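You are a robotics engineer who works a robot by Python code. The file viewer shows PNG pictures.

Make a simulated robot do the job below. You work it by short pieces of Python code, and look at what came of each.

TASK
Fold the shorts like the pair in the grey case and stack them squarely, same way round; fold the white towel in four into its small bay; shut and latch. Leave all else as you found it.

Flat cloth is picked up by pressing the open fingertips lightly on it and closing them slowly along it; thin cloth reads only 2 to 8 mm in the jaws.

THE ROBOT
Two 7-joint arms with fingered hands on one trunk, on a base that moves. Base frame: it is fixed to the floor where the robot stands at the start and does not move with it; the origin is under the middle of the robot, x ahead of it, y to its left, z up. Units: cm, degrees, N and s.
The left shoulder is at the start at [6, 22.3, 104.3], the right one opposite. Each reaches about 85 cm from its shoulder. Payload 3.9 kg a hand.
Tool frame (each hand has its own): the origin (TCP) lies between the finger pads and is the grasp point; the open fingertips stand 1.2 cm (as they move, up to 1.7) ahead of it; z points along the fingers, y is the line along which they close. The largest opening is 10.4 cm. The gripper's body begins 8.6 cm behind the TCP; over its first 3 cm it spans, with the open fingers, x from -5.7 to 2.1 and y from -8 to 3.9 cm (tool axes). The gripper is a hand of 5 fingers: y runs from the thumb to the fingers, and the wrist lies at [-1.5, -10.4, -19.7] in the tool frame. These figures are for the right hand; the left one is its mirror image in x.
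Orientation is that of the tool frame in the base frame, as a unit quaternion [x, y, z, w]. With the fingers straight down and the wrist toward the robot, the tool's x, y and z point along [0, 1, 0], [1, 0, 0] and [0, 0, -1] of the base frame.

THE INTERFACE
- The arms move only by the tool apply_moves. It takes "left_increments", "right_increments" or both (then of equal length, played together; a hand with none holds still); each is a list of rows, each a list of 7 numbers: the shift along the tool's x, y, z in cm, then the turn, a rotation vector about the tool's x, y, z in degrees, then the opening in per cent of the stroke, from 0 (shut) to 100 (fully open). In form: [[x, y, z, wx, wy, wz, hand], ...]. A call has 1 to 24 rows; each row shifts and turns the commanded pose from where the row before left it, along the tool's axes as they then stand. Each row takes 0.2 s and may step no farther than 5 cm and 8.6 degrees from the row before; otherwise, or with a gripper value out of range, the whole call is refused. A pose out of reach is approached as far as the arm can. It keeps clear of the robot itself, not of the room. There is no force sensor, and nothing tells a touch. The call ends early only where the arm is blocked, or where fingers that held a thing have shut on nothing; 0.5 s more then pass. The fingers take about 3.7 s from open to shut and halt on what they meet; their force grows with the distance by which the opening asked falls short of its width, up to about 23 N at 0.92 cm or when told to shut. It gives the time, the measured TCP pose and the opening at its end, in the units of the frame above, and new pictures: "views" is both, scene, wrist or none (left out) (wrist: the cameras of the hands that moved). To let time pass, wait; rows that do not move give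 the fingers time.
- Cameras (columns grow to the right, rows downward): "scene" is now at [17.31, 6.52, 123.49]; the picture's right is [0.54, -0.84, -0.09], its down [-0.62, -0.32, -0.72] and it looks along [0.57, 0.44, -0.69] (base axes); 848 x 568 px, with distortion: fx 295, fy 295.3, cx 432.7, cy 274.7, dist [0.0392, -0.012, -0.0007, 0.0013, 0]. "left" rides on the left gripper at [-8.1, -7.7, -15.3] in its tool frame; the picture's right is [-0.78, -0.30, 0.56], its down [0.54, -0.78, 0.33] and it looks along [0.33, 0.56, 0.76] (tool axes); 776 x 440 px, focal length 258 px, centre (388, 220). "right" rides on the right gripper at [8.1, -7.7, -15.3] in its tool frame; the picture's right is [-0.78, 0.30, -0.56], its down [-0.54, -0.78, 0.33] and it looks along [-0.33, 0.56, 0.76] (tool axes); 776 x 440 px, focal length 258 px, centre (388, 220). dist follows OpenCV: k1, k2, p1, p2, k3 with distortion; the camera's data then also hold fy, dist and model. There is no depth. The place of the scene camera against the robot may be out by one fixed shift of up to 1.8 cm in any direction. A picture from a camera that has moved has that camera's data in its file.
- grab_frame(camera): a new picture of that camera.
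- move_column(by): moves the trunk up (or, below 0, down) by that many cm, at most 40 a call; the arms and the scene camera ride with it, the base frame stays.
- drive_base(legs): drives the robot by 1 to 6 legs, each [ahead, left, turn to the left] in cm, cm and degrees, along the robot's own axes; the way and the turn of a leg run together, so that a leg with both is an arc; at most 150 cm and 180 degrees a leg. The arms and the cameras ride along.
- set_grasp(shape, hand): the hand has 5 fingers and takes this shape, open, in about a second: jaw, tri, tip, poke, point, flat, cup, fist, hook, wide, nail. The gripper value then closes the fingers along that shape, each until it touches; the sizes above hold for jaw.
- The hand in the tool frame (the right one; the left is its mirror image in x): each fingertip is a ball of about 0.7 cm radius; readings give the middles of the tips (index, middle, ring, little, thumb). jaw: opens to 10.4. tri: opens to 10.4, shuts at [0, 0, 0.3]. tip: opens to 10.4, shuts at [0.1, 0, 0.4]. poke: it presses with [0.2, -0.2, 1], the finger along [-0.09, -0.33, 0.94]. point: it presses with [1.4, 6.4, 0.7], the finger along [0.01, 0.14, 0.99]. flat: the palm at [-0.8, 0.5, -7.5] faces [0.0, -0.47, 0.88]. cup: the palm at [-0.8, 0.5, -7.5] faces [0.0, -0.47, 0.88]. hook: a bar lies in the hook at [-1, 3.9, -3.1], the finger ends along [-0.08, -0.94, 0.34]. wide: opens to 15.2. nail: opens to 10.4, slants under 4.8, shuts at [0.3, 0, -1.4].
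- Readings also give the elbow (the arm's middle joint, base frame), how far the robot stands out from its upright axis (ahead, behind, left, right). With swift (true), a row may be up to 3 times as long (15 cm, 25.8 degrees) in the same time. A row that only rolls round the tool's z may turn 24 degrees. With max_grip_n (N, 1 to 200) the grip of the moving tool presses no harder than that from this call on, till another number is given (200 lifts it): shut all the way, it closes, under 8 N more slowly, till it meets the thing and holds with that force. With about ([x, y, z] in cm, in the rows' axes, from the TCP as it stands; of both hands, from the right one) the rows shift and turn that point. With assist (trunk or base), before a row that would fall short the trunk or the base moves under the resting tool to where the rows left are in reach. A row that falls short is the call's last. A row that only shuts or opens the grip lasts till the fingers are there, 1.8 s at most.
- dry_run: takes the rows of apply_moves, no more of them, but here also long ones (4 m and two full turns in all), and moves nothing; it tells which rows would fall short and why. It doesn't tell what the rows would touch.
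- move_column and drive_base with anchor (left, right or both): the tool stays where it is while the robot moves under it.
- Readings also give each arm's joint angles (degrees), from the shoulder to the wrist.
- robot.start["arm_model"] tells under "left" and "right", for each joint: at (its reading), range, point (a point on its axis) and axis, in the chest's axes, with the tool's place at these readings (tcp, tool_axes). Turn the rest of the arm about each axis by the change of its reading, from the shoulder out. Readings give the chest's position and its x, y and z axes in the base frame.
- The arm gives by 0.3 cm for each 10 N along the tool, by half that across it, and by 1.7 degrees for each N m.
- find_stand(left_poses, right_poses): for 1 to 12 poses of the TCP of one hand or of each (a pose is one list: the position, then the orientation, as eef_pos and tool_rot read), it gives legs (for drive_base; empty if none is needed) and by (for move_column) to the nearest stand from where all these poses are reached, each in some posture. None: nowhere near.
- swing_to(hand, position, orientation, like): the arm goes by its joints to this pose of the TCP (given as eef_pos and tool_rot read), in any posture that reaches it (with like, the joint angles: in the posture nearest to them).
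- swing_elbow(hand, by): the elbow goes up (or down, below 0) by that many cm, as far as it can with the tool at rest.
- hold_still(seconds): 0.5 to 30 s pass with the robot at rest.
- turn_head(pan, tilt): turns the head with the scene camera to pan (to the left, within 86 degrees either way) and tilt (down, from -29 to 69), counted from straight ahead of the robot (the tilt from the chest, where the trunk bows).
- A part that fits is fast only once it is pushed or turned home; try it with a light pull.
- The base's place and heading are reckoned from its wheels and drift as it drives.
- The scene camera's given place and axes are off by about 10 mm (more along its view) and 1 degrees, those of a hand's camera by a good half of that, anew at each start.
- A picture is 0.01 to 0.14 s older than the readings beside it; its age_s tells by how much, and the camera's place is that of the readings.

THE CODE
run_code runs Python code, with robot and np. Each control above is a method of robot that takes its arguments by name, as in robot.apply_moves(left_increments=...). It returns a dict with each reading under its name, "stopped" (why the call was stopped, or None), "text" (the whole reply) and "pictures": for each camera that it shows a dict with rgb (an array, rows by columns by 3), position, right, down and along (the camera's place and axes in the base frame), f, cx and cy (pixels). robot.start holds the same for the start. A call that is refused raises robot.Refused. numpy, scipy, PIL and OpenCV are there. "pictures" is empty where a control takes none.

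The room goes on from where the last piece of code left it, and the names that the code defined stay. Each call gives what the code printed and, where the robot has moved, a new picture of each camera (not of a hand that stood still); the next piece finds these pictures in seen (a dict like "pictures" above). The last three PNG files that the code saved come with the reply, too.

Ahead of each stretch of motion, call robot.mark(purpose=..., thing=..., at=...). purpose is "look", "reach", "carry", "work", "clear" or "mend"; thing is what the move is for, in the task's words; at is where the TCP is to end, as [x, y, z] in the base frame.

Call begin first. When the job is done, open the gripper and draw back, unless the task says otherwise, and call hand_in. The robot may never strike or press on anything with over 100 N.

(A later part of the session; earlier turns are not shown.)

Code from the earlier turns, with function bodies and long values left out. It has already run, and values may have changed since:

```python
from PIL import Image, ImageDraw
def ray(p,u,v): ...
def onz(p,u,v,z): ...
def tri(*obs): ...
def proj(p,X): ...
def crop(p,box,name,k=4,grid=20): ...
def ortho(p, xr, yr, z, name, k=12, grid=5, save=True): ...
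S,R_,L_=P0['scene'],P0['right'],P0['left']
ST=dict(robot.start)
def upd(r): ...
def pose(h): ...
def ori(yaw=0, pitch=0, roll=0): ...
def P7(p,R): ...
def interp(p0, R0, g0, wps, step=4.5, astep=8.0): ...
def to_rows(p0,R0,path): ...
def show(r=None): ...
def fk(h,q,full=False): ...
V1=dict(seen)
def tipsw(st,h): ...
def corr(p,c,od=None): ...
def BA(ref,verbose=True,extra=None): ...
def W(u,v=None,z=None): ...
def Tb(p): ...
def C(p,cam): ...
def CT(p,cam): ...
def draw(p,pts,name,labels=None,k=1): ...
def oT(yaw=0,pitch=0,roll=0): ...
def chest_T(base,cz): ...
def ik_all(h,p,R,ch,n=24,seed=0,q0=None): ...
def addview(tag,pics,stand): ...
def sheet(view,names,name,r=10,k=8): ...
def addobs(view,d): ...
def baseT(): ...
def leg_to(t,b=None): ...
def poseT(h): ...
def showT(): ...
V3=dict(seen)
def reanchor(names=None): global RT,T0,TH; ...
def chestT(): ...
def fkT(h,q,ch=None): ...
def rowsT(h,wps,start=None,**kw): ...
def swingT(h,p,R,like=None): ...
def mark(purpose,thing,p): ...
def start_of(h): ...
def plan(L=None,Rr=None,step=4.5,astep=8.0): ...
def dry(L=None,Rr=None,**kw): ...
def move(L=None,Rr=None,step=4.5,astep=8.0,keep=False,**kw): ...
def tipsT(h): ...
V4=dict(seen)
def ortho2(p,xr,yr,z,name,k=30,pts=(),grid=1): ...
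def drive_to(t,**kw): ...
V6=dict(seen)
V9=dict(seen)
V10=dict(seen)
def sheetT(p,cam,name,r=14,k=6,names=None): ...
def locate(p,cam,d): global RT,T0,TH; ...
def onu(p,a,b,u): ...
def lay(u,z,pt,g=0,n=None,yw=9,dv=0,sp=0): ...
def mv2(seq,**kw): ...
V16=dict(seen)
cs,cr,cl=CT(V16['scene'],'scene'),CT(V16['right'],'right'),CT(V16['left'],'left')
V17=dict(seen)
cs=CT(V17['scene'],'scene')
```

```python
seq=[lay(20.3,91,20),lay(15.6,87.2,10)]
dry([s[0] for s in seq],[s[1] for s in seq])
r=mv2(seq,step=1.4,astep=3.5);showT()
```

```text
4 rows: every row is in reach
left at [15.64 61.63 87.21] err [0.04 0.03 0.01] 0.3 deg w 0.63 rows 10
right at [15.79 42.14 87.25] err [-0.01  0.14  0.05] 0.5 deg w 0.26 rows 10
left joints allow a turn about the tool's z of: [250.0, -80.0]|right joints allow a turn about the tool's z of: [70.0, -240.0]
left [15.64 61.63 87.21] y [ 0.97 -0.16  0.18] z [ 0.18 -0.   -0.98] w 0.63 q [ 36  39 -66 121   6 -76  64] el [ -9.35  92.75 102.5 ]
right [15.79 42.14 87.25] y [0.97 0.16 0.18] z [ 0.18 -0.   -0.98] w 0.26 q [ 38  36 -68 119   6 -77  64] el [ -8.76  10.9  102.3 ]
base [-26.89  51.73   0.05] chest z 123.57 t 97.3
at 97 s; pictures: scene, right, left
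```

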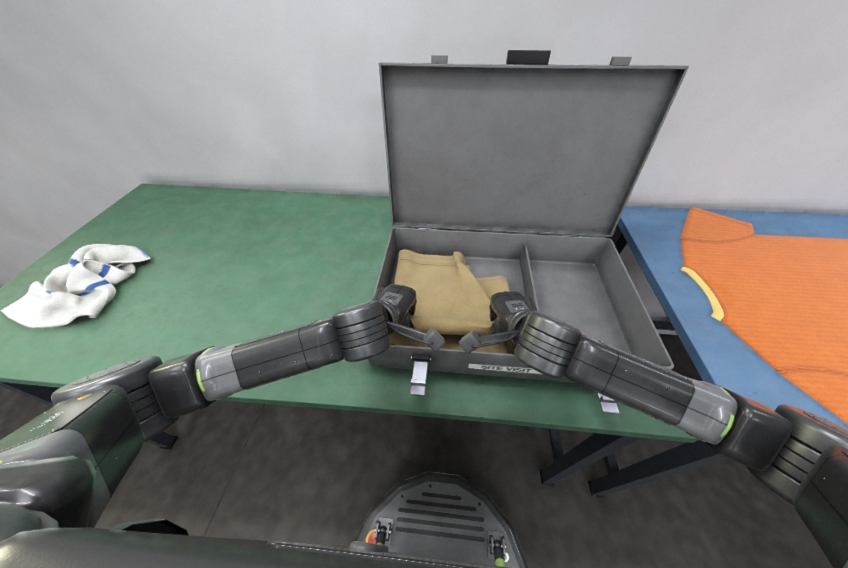

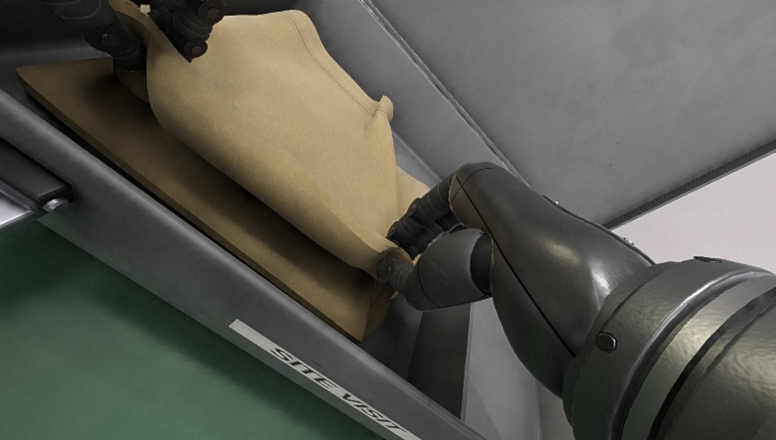

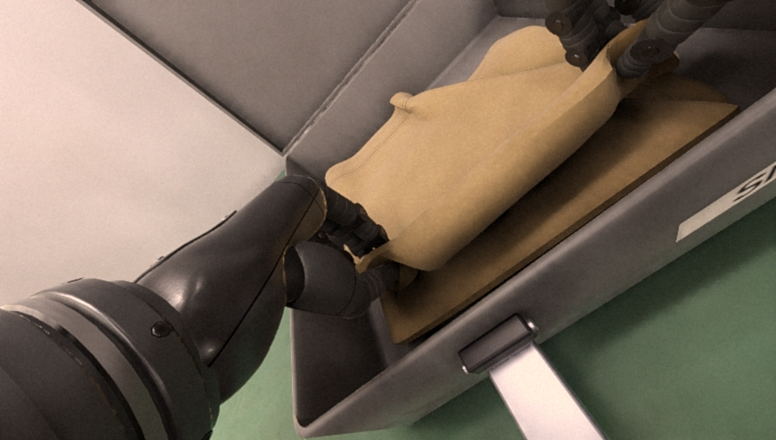

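```python
V18=dict(seen);cs,cr,cl=CT(V18['scene'],'scene'),CT(V18['right'],'right'),CT(V18['left'],'left')
print('waist L',tri((cs,401,249),(cr,298,10),(cl,328,172)),'waist R curl',tri((cs,458,251),(cr,386,96),(cl,397,93)))
print('mid waist',tri((cs,430,254),(cr,335,62),(cl,368,140)))
ortho(cs,(5,50),(25,75),83.3,'a.png',k=20)
```

```text
waist L (array([40.64, 66.51, 84.61]), array([0.19, 0.39, 0.52])) waist R curl (array([39.61, 51.05, 85.81]), array([0.43, 0.75, 0.46]))
mid waist (array([39.06, 58.54, 84.36]), array([0.5 , 0.9 , 0.66]))
at 97 s; pictures: a.png
```

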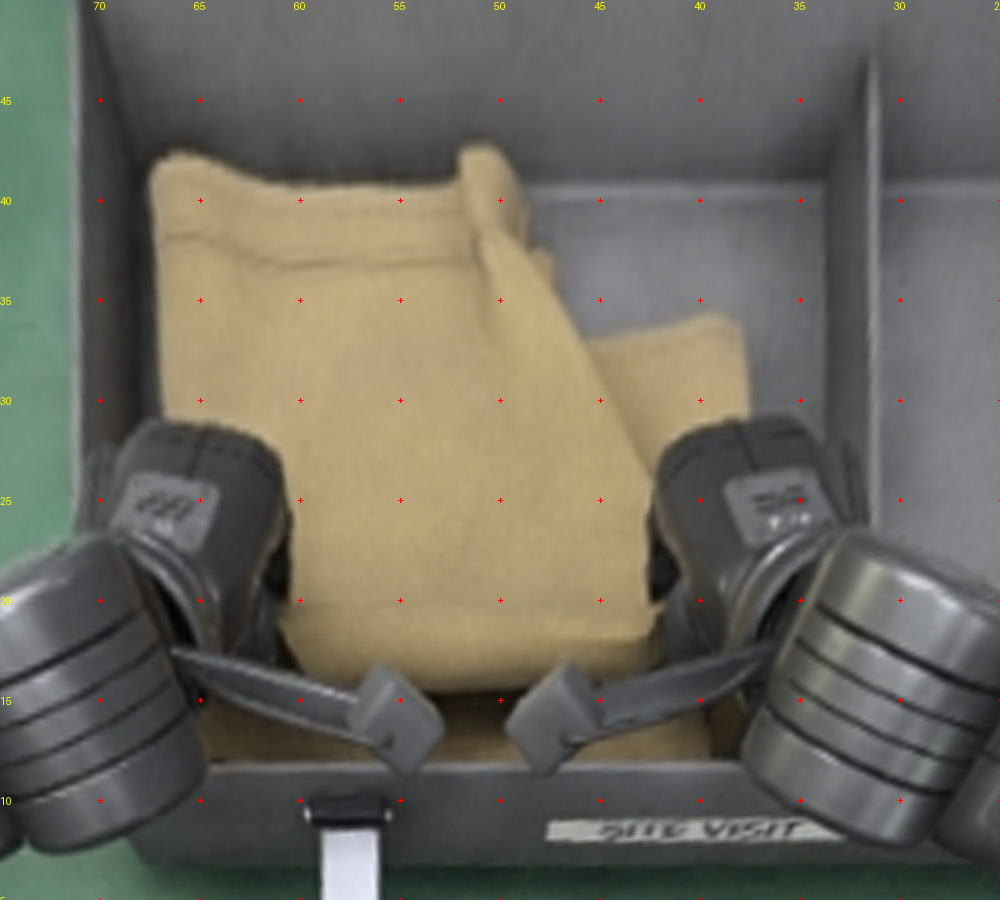

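```python
r=mv2([lay(14.8,86.8,4,dv=-.5,n=2)],step=1.4,astep=3.5)
mark('clear','the shorts',(10,70,101))
r=mv2([lay(15.0,87.0,3,g=28,n=6,dv=-.5),lay(13.2,91,3,g=32,n=3,dv=-.5),lay(11,97,3,g=45,n=2,dv=-.5,sp=1),lay(10,101,0,g=48,n=3,dv=-.5,sp=9)]);showT()
```

```text
left at [14.79 61.12 86.78] err [-0.01  0.02 -0.02] 0.1 deg w 0.63 rows 2
right at [15.02 41.67 86.84] err [0.02 0.17 0.04] 0.2 deg w 0.26 rows 2
left joints allow a turn about the tool's z of: [240.0, -50.0]|right joints allow a turn about the tool's z of: [50.0, -230.0]
left at [  9.97  70.22 100.92] err [-0.03  0.12 -0.08] 0.4 deg w 4.88 rows 14
right at [ 10.05  32.54 101.05] err [-0.15  0.04  0.05] 0.5 deg w 4.95 rows 14
left joints allow a turn about the tool's z of: [240.0, -90.0]|right joints allow a turn about the tool's z of: [90.0, -240.0]
left [  9.97  70.22 100.92] y [ 0.99 -0.16  0.01] z [ 0.01 -0.   -1.  ] w 4.88 q [ 46  56 -47 139  45 -90  57] el [-10.96 100.07 111.  ]
right [ 10.05  32.54 101.05] y [0.99 0.16 0.  ] z [ 0.01 -0.01 -1.  ] w 4.95 q [ 48  56 -49 139  45 -90  58] el [-10.67   2.65 111.4 ]
base [-26.9   51.73   0.05] chest z 123.56 t 102.2
at 102 s; pictures: scene, right, left
```

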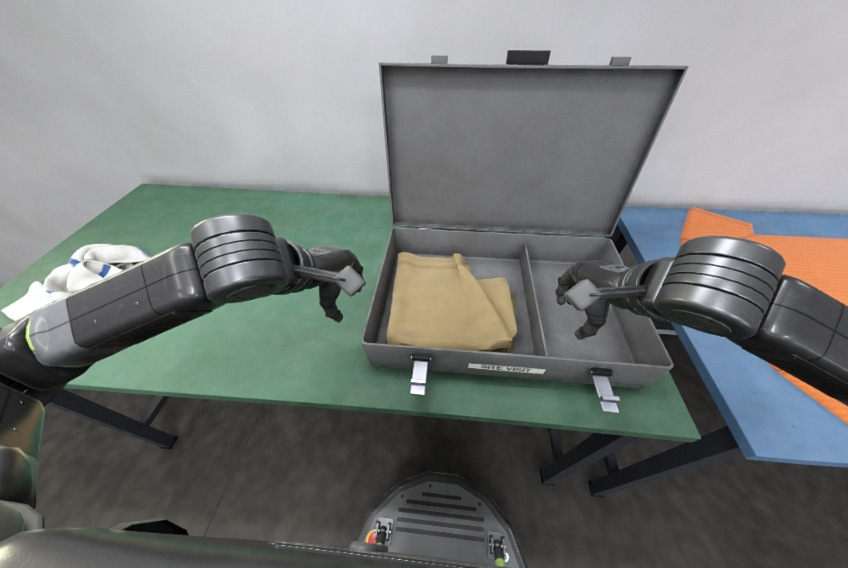

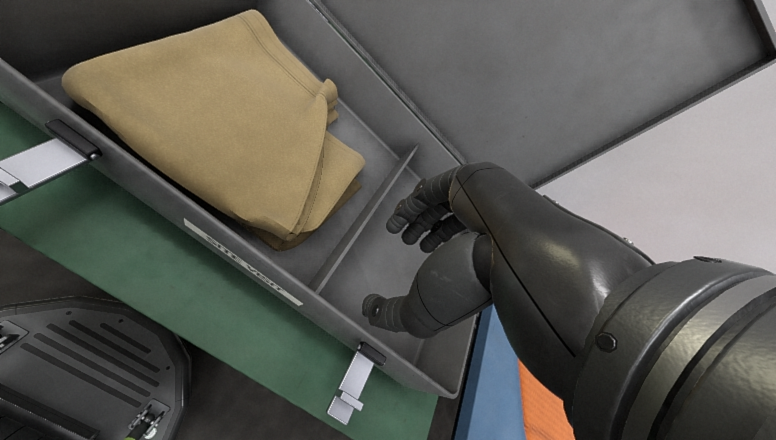

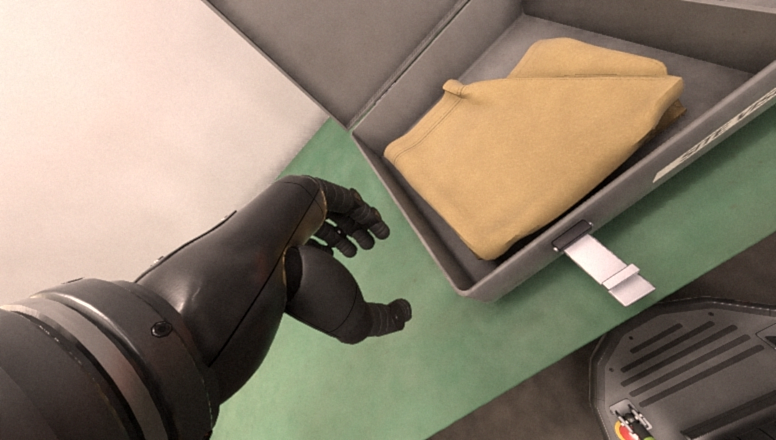

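```python
V19=dict(seen);print(list(V19));showT()
cs,cr,cl=CT(V19['scene'],'scene'),CT(V19['right'],'right'),CT(V19['left'],'left')
print('near-left',tri((cs,388,338),(cr,62,80),(cl,488,260)))
print('near-right',tri((cs,512,340),(cr,290,238),(cl,681,79)))
print('waist L',tri((cs,400,252),(cr,254,10),(cl,386,153)),'curl',tri((cs,456,253),(cr,331,80),(cl,448,81)))
print('hem',tri((cs,506,279),(cr,364,158),(cl,545,39)))
im=ortho(cs,(5,50),(25,75),83.6,'a.png',k=20,save=False);d=ImageDraw.Draw(im)
ref=[(39.4,66.1),(39.3,47.2),(35.5,47),(32.1,44.8),(32.1,37.4),(30.7,35.6),(15,37.3),(12.5,39.3),(13,66),(39.4,66.1)]
d.line([((75-v)*20,(50-u)*20) for u,v in ref],fill=(0,255,255));im.save('a.png')
crop(V19['right'],(40,0,420,280),'b.png',4);crop(V19['left'],(360,20,720,300),'c.png',4)
```

```text
['scene', 'right', 'left']
left [  9.97  70.22 100.92] y [ 0.99 -0.16  0.01] z [ 0.01 -0.   -1.  ] w 4.88 q [ 46  56 -47 139  45 -90  57] el [-10.96 100.07 111.  ]
right [ 10.05  32.54 101.05] y [0.99 0.16 0.  ] z [ 0.01 -0.01 -1.  ] w 4.95 q [ 48  56 -49 139  45 -90  58] el [-10.67   2.65 111.4 ]
base [-26.9   51.73   0.05] chest z 123.56 t 102.2
near-left (array([11.78, 64.85, 84.77]), array([0.6 , 0.23, 0.51]))
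near-right (array([13.63, 38.79, 85.41]), array([0.31, 0.41, 0.22]))
waist L (array([39.48, 66.83, 84.37]), array([0.21, 0.1 , 0.3 ])) curl (array([38.44, 51.14, 86.44]), array([0.13, 0.06, 0.12]))
hem (array([31.9 , 38.5 , 84.74]), array([0.27, 0.39, 0.31]))
at 102 s; pictures: a.png, b.png, c.png
```

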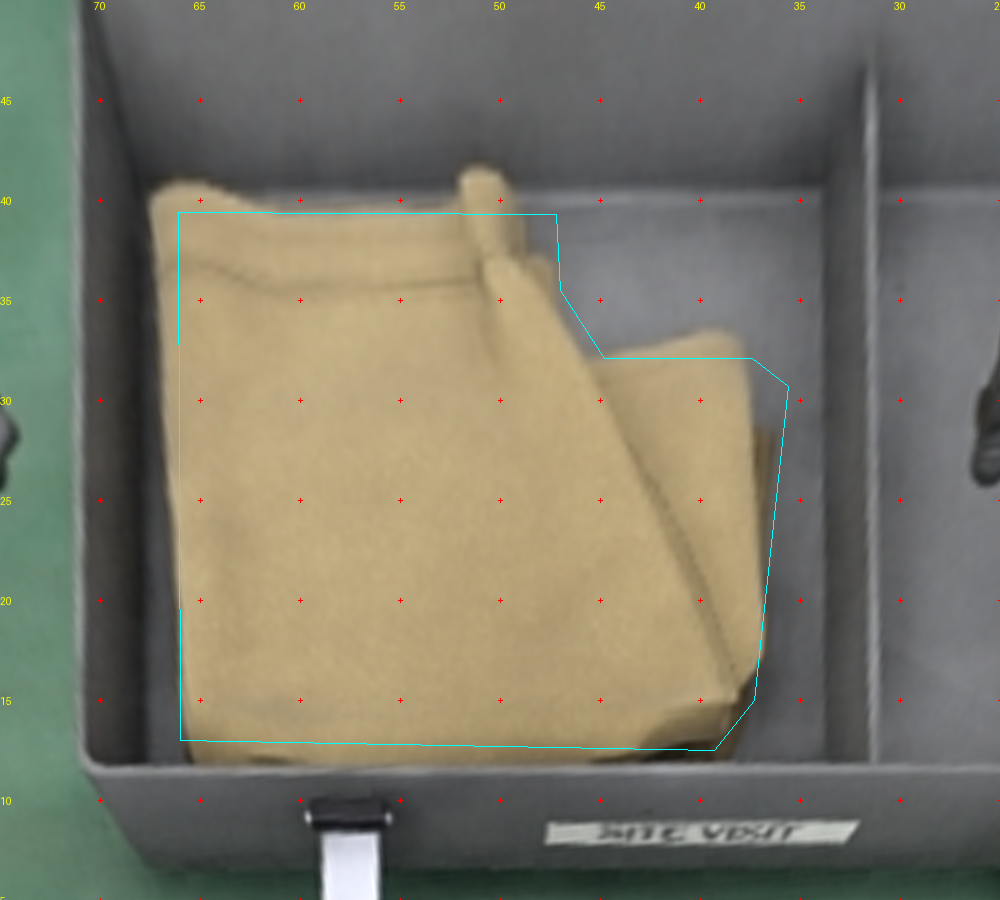

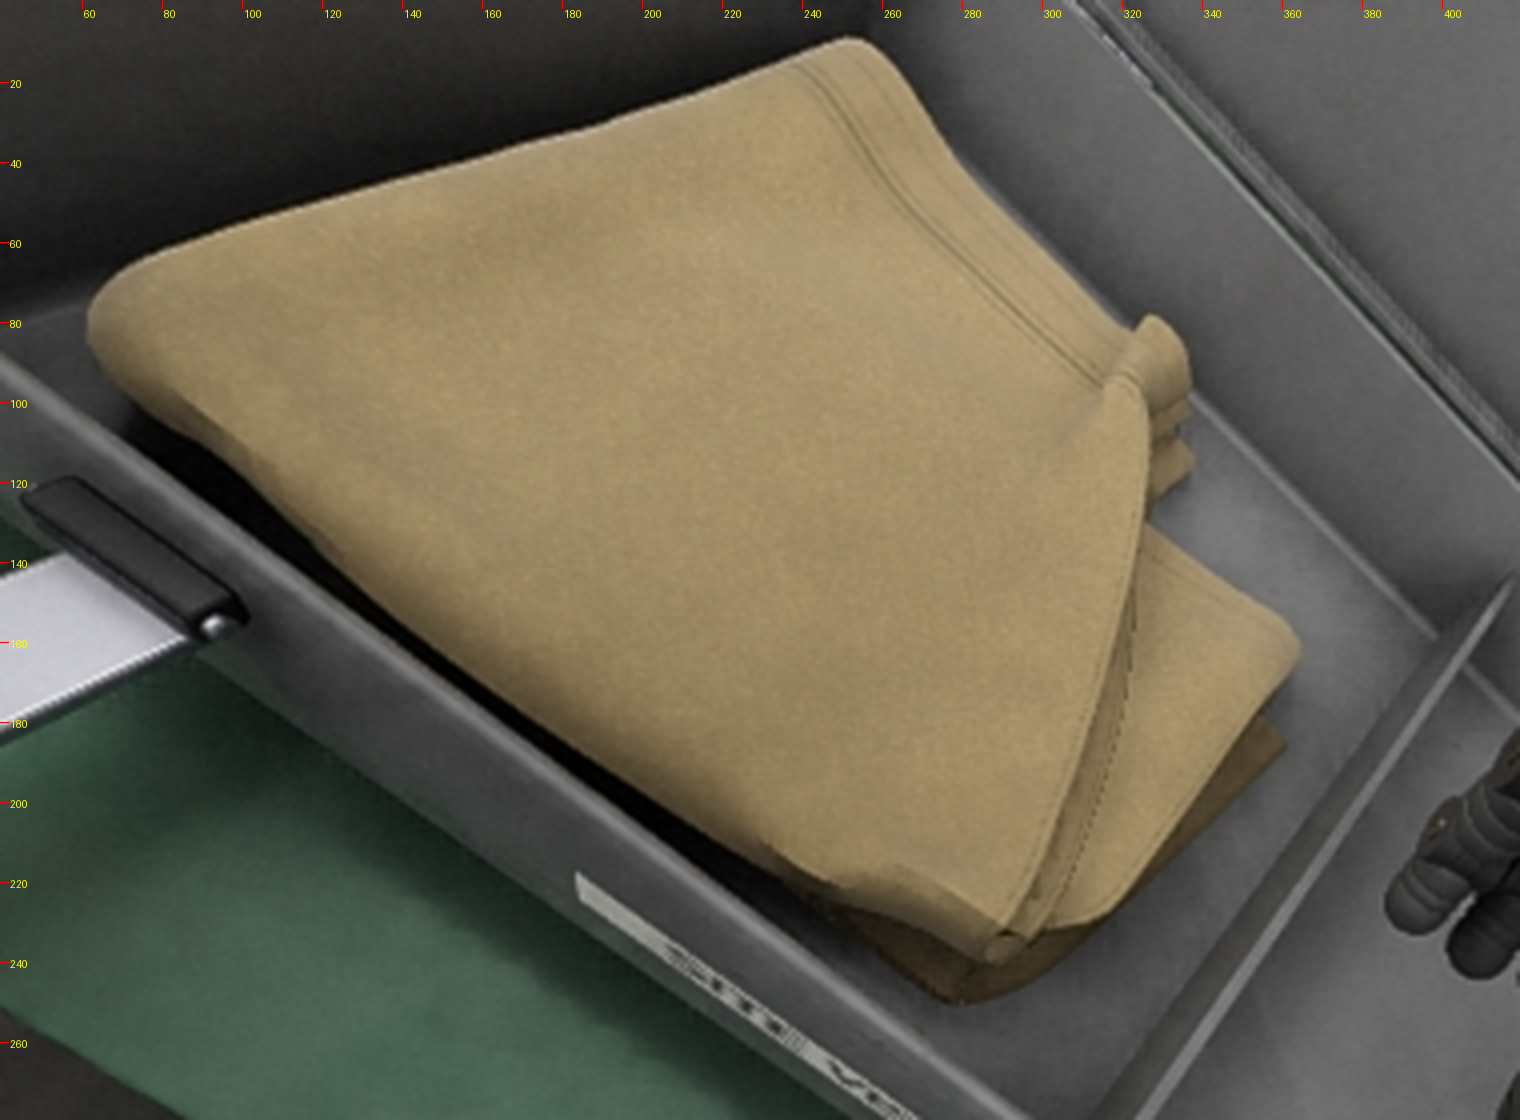

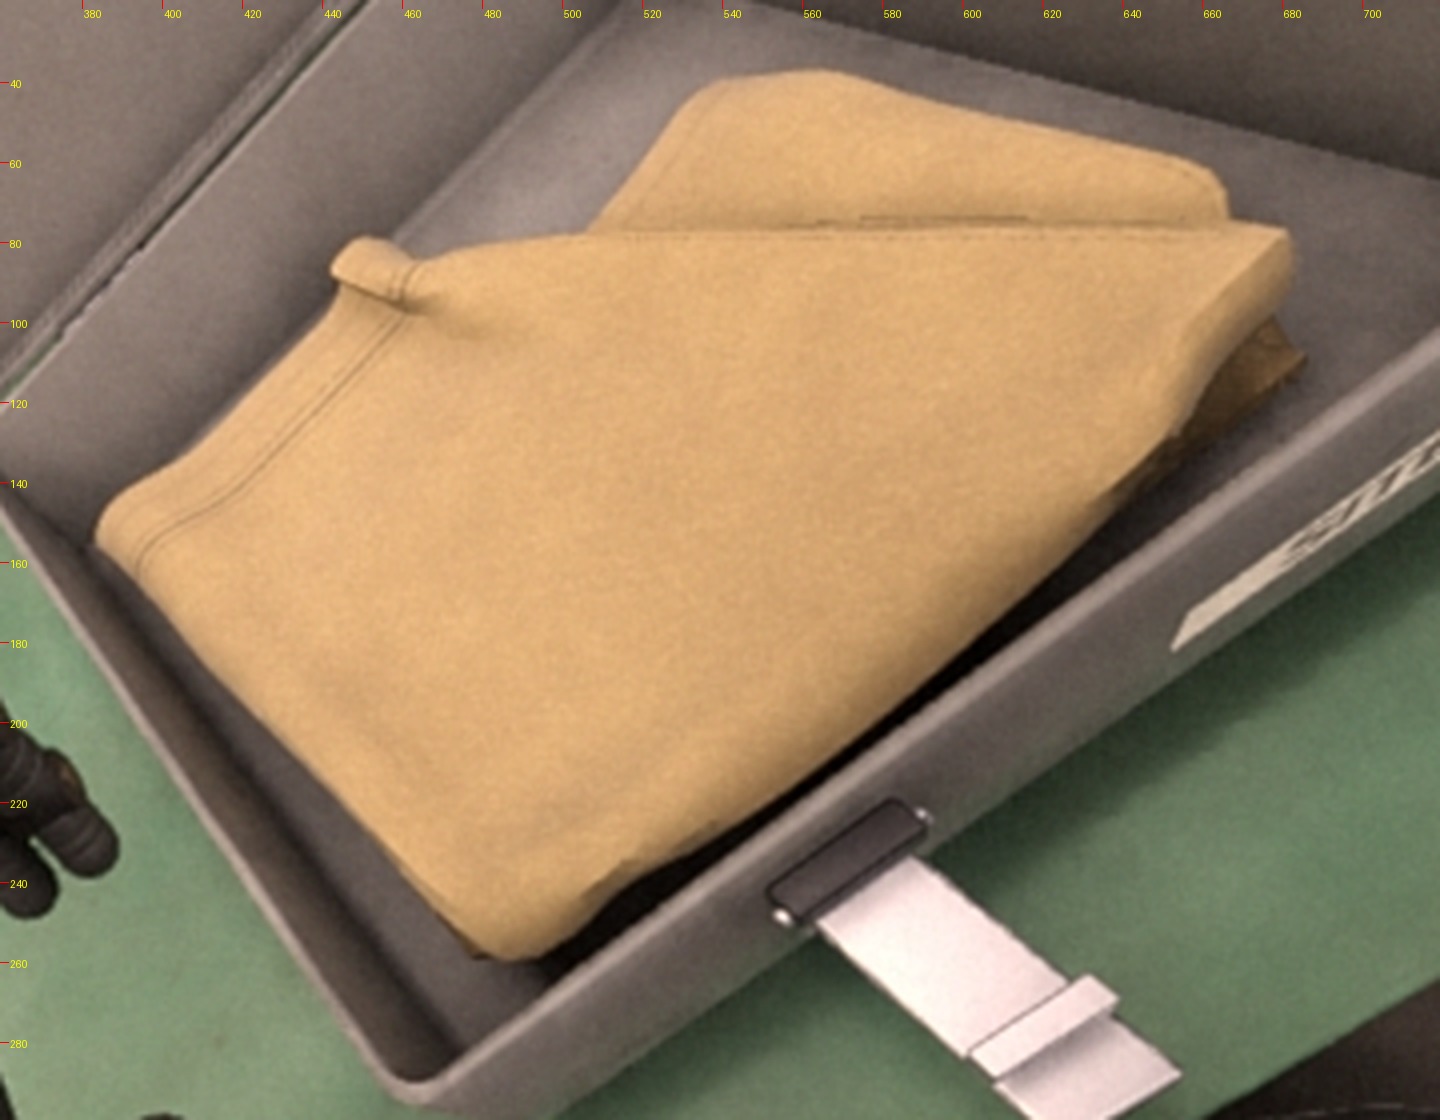

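```python
c0=CT(S,'scene');print('easel feet',onz(c0,140,246,0),onz(c0,38,302,0))
c1=CT(V10['right'],'right');print('other table legs',onz(c1,250,35,0),onz(c1,326,28,0),'easel',onz(c1,428,66,0))
mark('reach','the white towel',(14.5,137,82))
r=drive_to((-27,135,0))
sheetT(r['pictures']['scene'],'scene','a.png')
```

```text
easel feet [ 23.51 301.81   0.  ] [-38.43 302.3   -0.  ]
other table legs [-90.6  165.12   0.  ] [-89.64 220.56   0.  ] easel [-42.49 305.1    0.  ]
left [ 10.63 152.8  100.96] y [ 0.99 -0.15  0.01] z [ 0.01 -0.   -1.  ] w 4.88 q [ 46  57 -47 139  45 -90  57] el [-10.47 182.6  111.  ]
right [ 10.85 115.08 100.98] y [0.99 0.16 0.  ] z [ 0. -0. -1.] w 4.95 q [ 48  56 -49 139  45 -90  58] el [ -9.87  85.26 111.4 ]
base [-26.3  133.72  -0.25] chest z 123.56 t 107.1
at 107 s; pictures: scene, right, left, a.png
```

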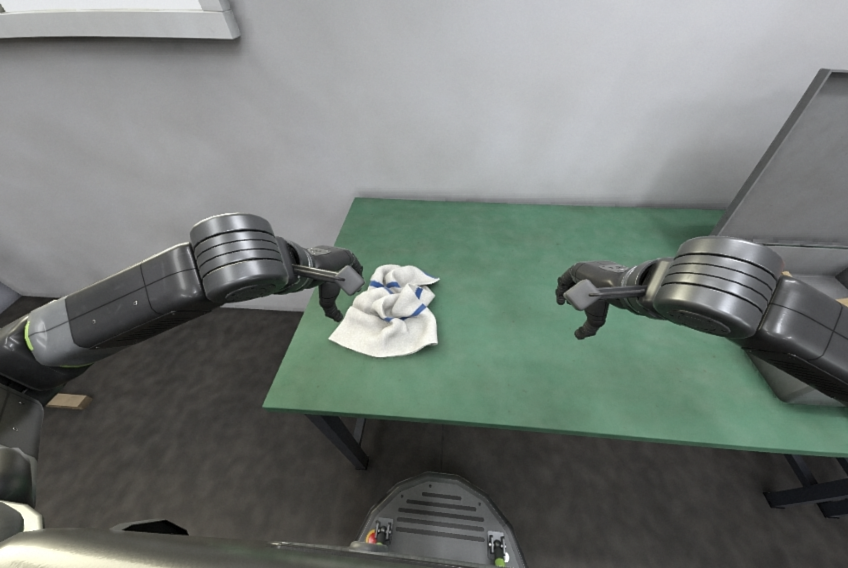

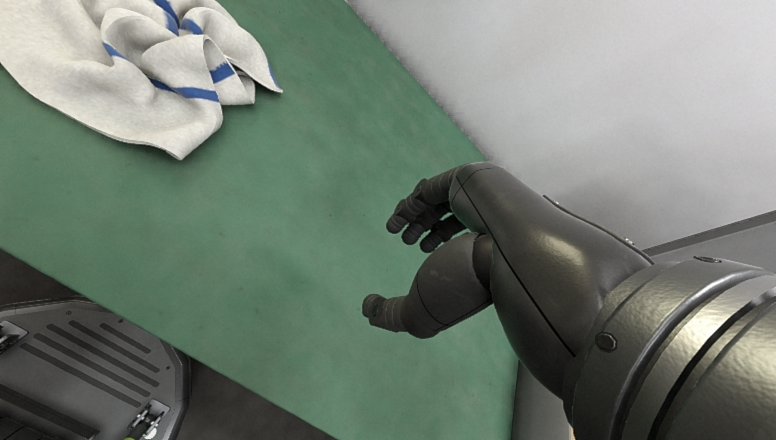

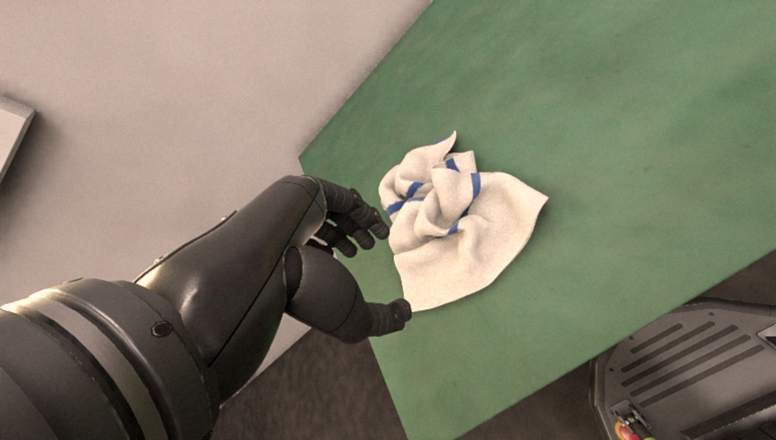

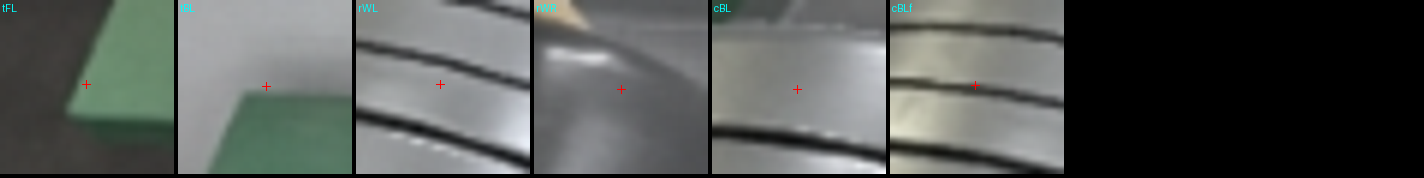

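```python
V20=dict(seen)
locate(V20['scene'],'scene',dict(tFL=(-3.2,4.7),tBL=(-3.5,1.2)));showT()
crop(V20['right'],(0,0,310,180),'a.png',5);crop(V20['left'],(365,115,565,325),'b.png',5);crop(V20['scene'],(315,250,455,370),'c.png',8)
cs,cr,cl=CT(V20['scene'],'scene'),CT(V20['right'],'right'),CT(V20['left'],'left')
print('B',tri((cs,440,280),(cr,283,92),(cl,455,131)),'C',tri((cs,437,343),(cr,180,160),(cl,549,199)),'A',tri((cs,329,338),(cl,411,312)))
```

```text
shift [-0.96  0.46  0.47] rms 0.5039000212279592
left [ 11.38 152.44 100.96] y [ 0.99 -0.16  0.01] z [ 0.01 -0.   -1.  ] w 4.88 q [ 46  57 -47 139  45 -90  57] el [ -9.47 182.42 111.  ]
right [ 11.3  114.72 100.98] y [0.99 0.15 0.  ] z [ 0. -0. -1.] w 4.95 q [ 48  56 -49 139  45 -90  58] el [ -9.67  85.07 111.4 ]
base [-25.7  133.66  -0.72] chest z 123.56 t 107.1
B (array([ 34.61, 137.36,  81.57]), array([0.42, 0.2 , 0.24])) C (array([ 15.22, 136.64,  81.5 ]), array([0.06, 0.01, 0.06])) A (array([ 14.55, 161.05,  81.56]), array([0.21, 0.21]))
at 107 s; pictures: a.png, b.png, c.png
```

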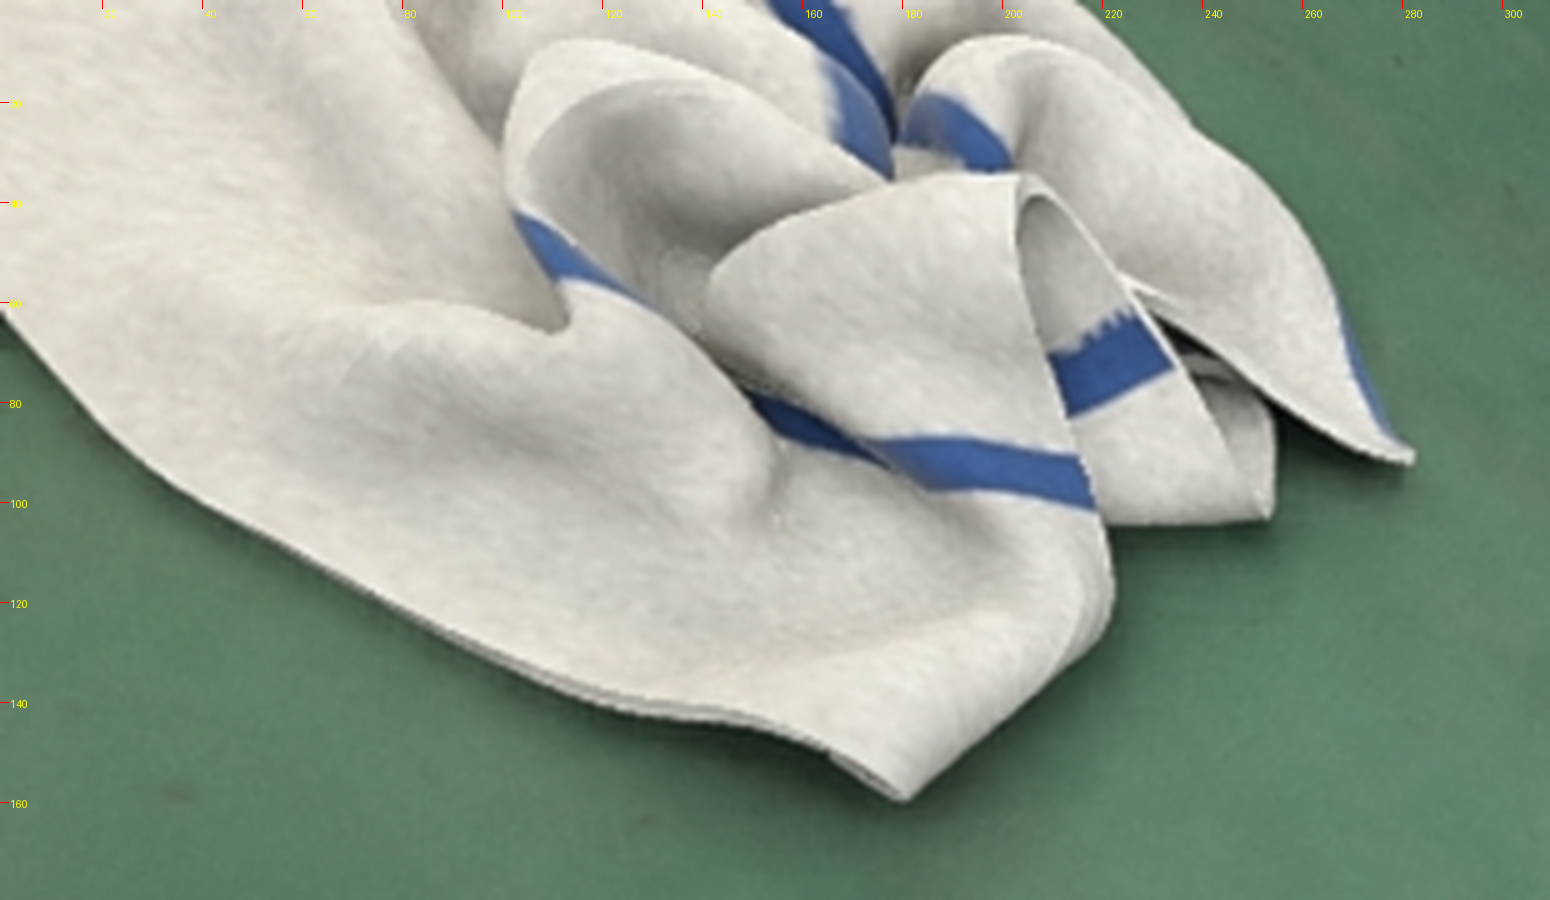

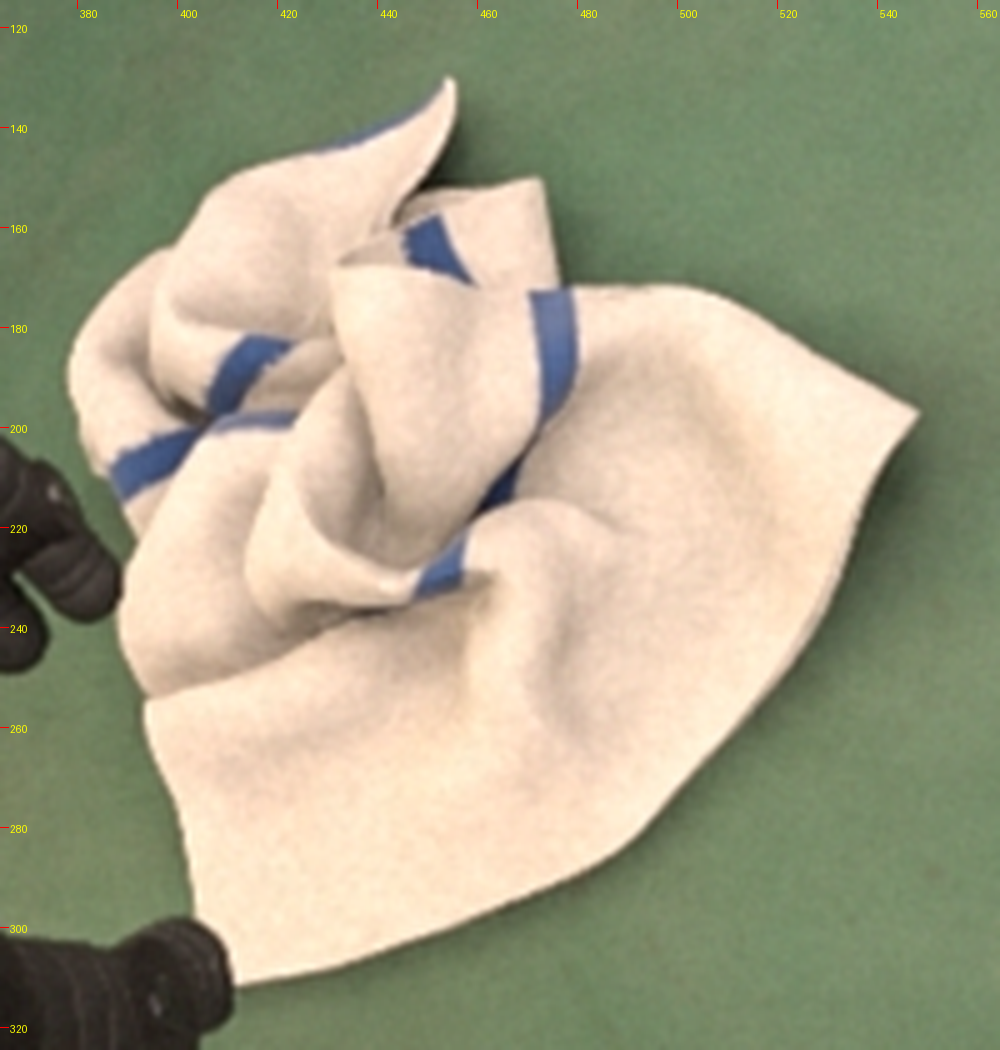

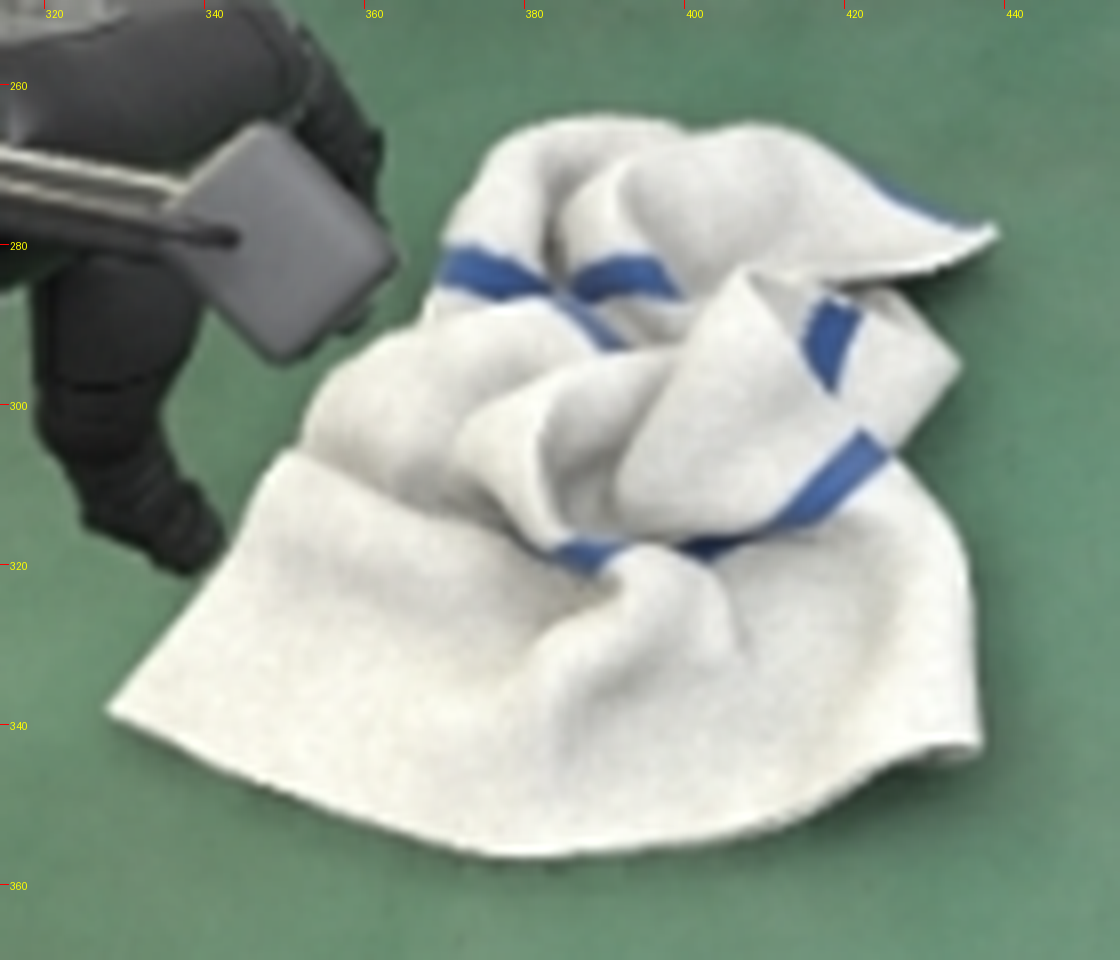

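```python
ims=[]
for V,c in((V3,'scene'),(V3,'left'),(V4,'right'),(V6,'right'),(V9,'right'),(V1,'scene'),(V20,'right'),(V10,'scene')):
    q=CT(V[c],c);P=np.array([16.,138,81.3]);u,v=proj(q,P)[0];dist=(P-q['position'])@q['along'];r=int(max(14,7.5*q['f']/dist));a,b=int(u),int(v)
    ims.append(Image.fromarray(V[c]['rgb']).crop((a-r,b-r,a+r,b+r)).resize((400,400),Image.LANCZOS))
sh=Image.new('RGB',(1600,800))
for i,t in enumerate(ims): sh.paste(t,((i%4)*400,(i//4)*400))
sh.save('a.png')
ortho2(CT(V20['left'],'left'),(5,45),(130,168),81.0,'b.png',k=24)
```

```text
at 107 s; pictures: a.png, b.png
```

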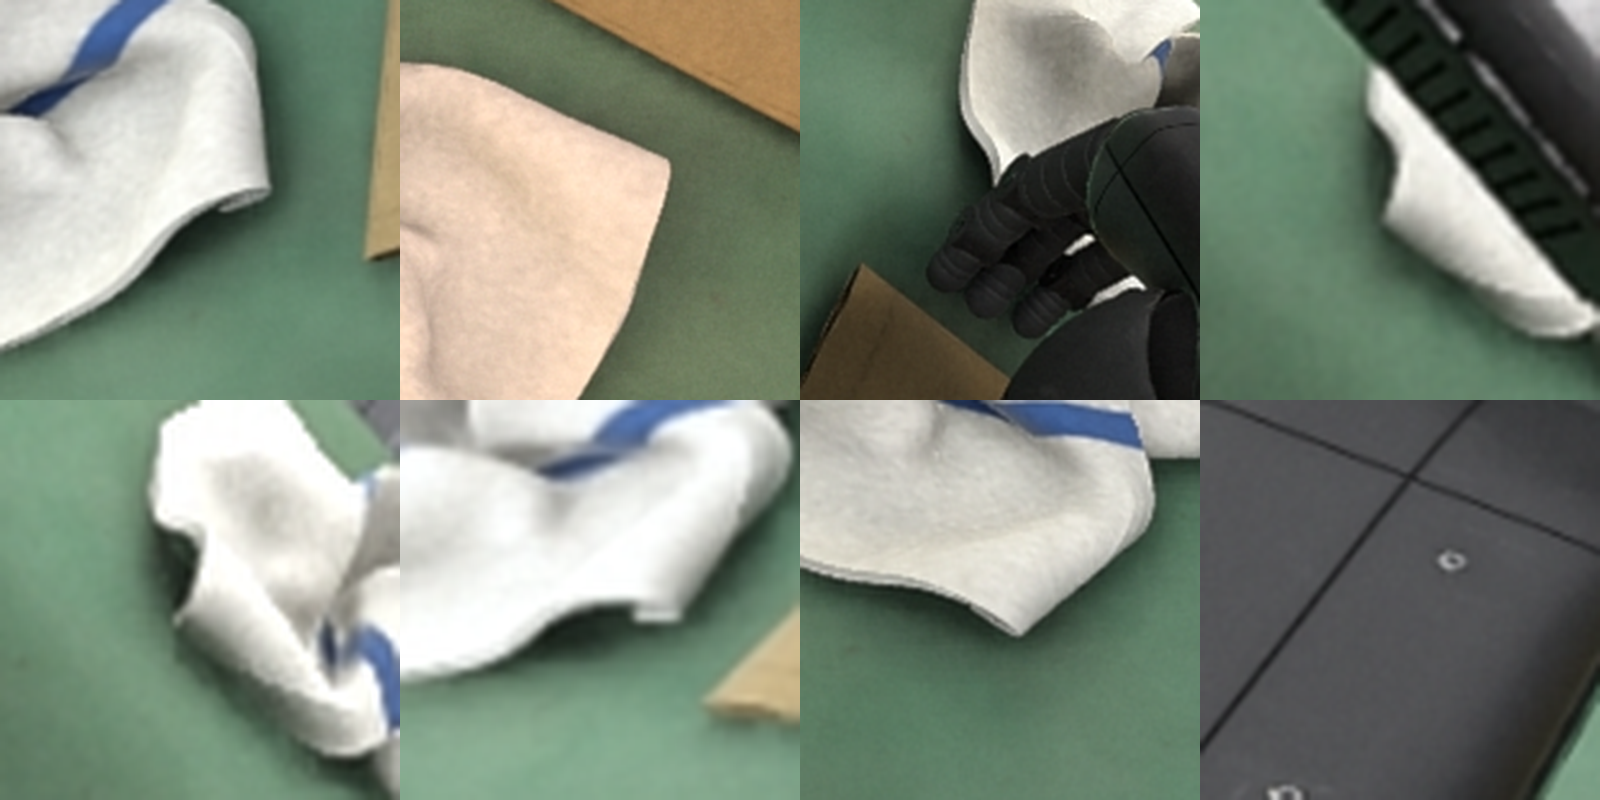

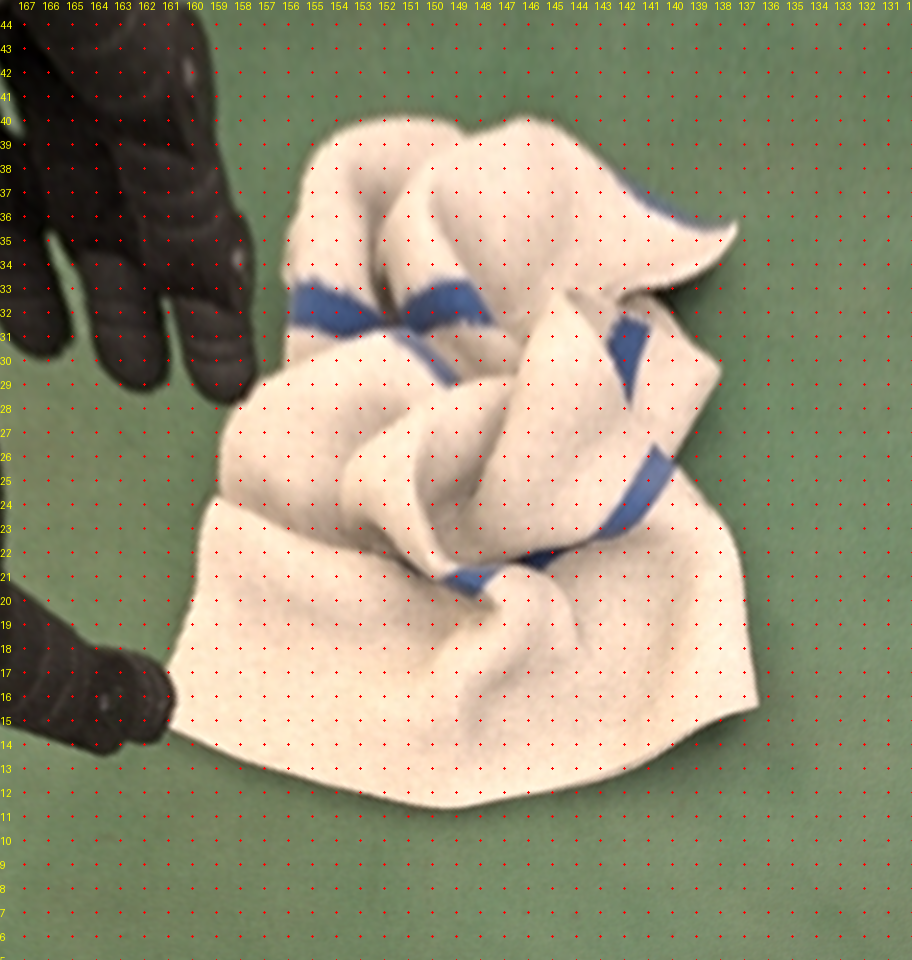

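```python
OL3,OR3=oT(-18),oT(22)
mark('reach','the white towel (two near corners)',(15.4,158.5,81.1))
Lw=[((14.8,158.6,90),OL3,40),((15.4,158.5,84.5),OL3,40,2)];Rw=[((14.8,139.5,90),OR3,40),((15.5,140.3,84.5),OR3,40,2)]
dry(Lw,Rw);r=move(Lw,Rw,keep=True,views='wrist')
ortho2(CT(r['pictures']['right'],'right'),(8,26),(131,153),81.3,'a.png',k=36,pts=tipsT('right'))
ortho2(CT(r['pictures']['left'],'left'),(8,26),(147,169),80.6,'b.png',k=36,pts=tipsT('left'))
```

```text
9 rows: every row is in reach
left at [ 15.41 158.61  84.46] err [ 0.01  0.11 -0.04] 0.2 deg w 4.19 rows 9
right at [ 15.63 140.35  84.44] err [ 0.13  0.05 -0.06] 0.1 deg w 4.22 rows 9
left joints allow a turn about the tool's z of: [200.0, -80.0]|right joints allow a turn about the tool's z of: [60.0, -160.0]
at 110 s; pictures: scene, right, left, a.png, b.png
```

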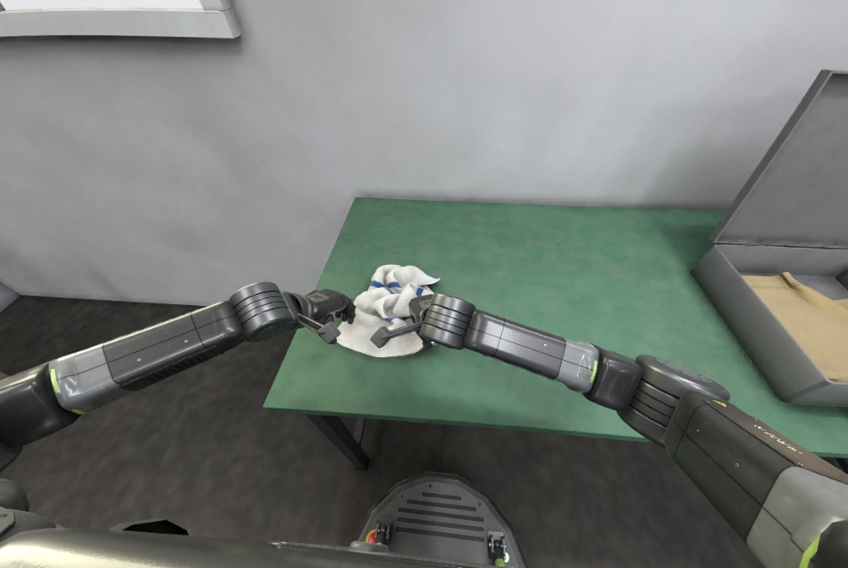

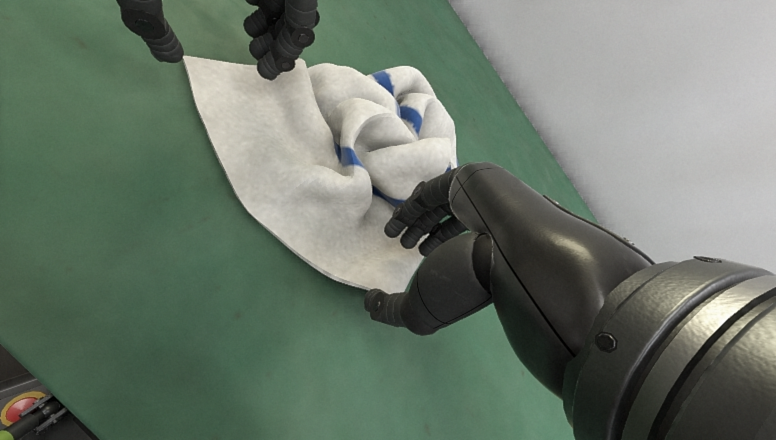

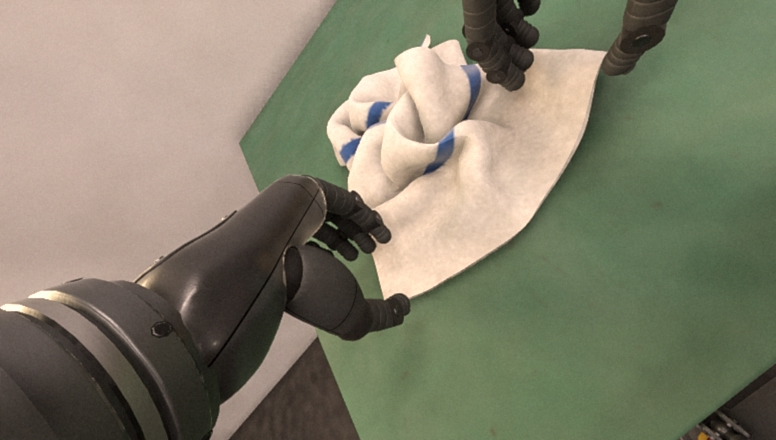

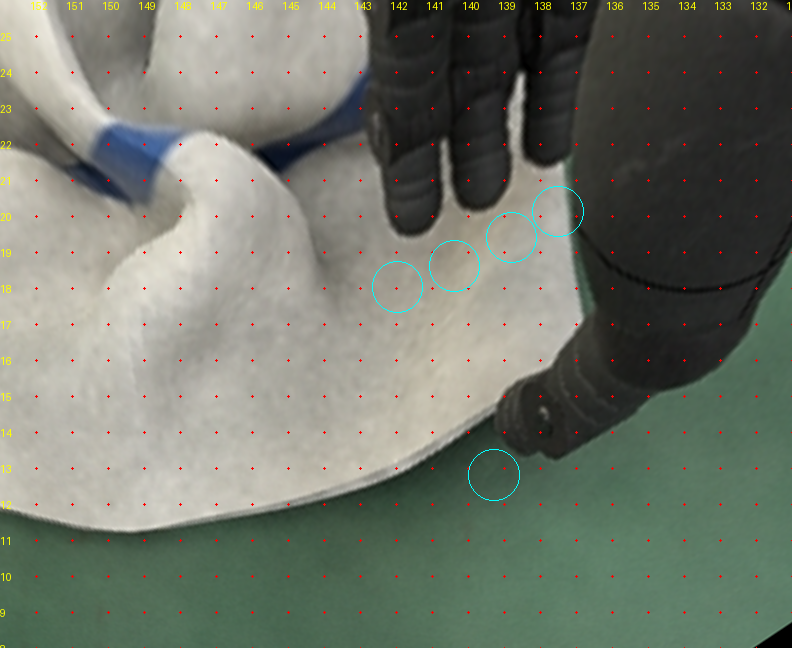

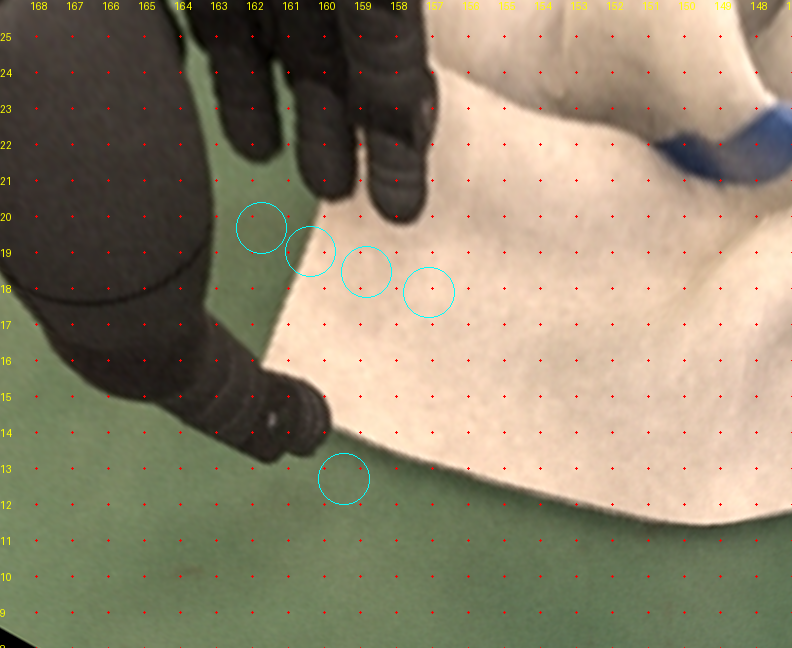

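```python
a,b=(15.5,158.8,81.05),(15.8,140.2,81.05)
r=move([(a,OL3,40,4)],[(b,OR3,40,4)],keep=True)
r=move([(a,OL3,0,10),(a,OL3,0,3)],[(b,OR3,0,10),(b,OR3,0,3)],keep=True)
print(ST['left_fingertips'],ST['right_fingertips'])
```

```text
left at [ 15.51 158.78  81.4 ] err [ 0.01 -0.02  0.35] 0.5 deg w 4.22 rows 4
right at [ 15.92 140.25  81.37] err [0.12 0.05 0.32] 0.5 deg w 4.22 rows 4
left joints allow a turn about the tool's z of: [200.0, -90.0]|right joints allow a turn about the tool's z of: [70.0, -150.0]
left at [ 15.52 158.79  81.42] err [ 0.02 -0.01  0.37] 0.5 deg w 0.4 rows 13
right at [ 15.94 140.28  81.37] err [0.14 0.08 0.32] 0.5 deg w 0.69 rows 13
left joints allow a turn about the tool's z of: [200.0, -90.0]|right joints allow a turn about the tool's z of: [70.0, -150.0]
[[-0.64, 0.96, 0.44], [1.06, 0.73, 0.27], [2.77, 0.54, 0.13], [4.28, 0.65, -1.19], [-0.11, -0.4, 0.14]] [[0.69, 1.07, 0.37], [-1.14, 0.87, 0.21], [-2.84, 0.69, 0.01], [-4.27, 0.83, -1.25], [0.19, -0.28, -0.05]]
at 115 s; pictures: scene, right, left
```

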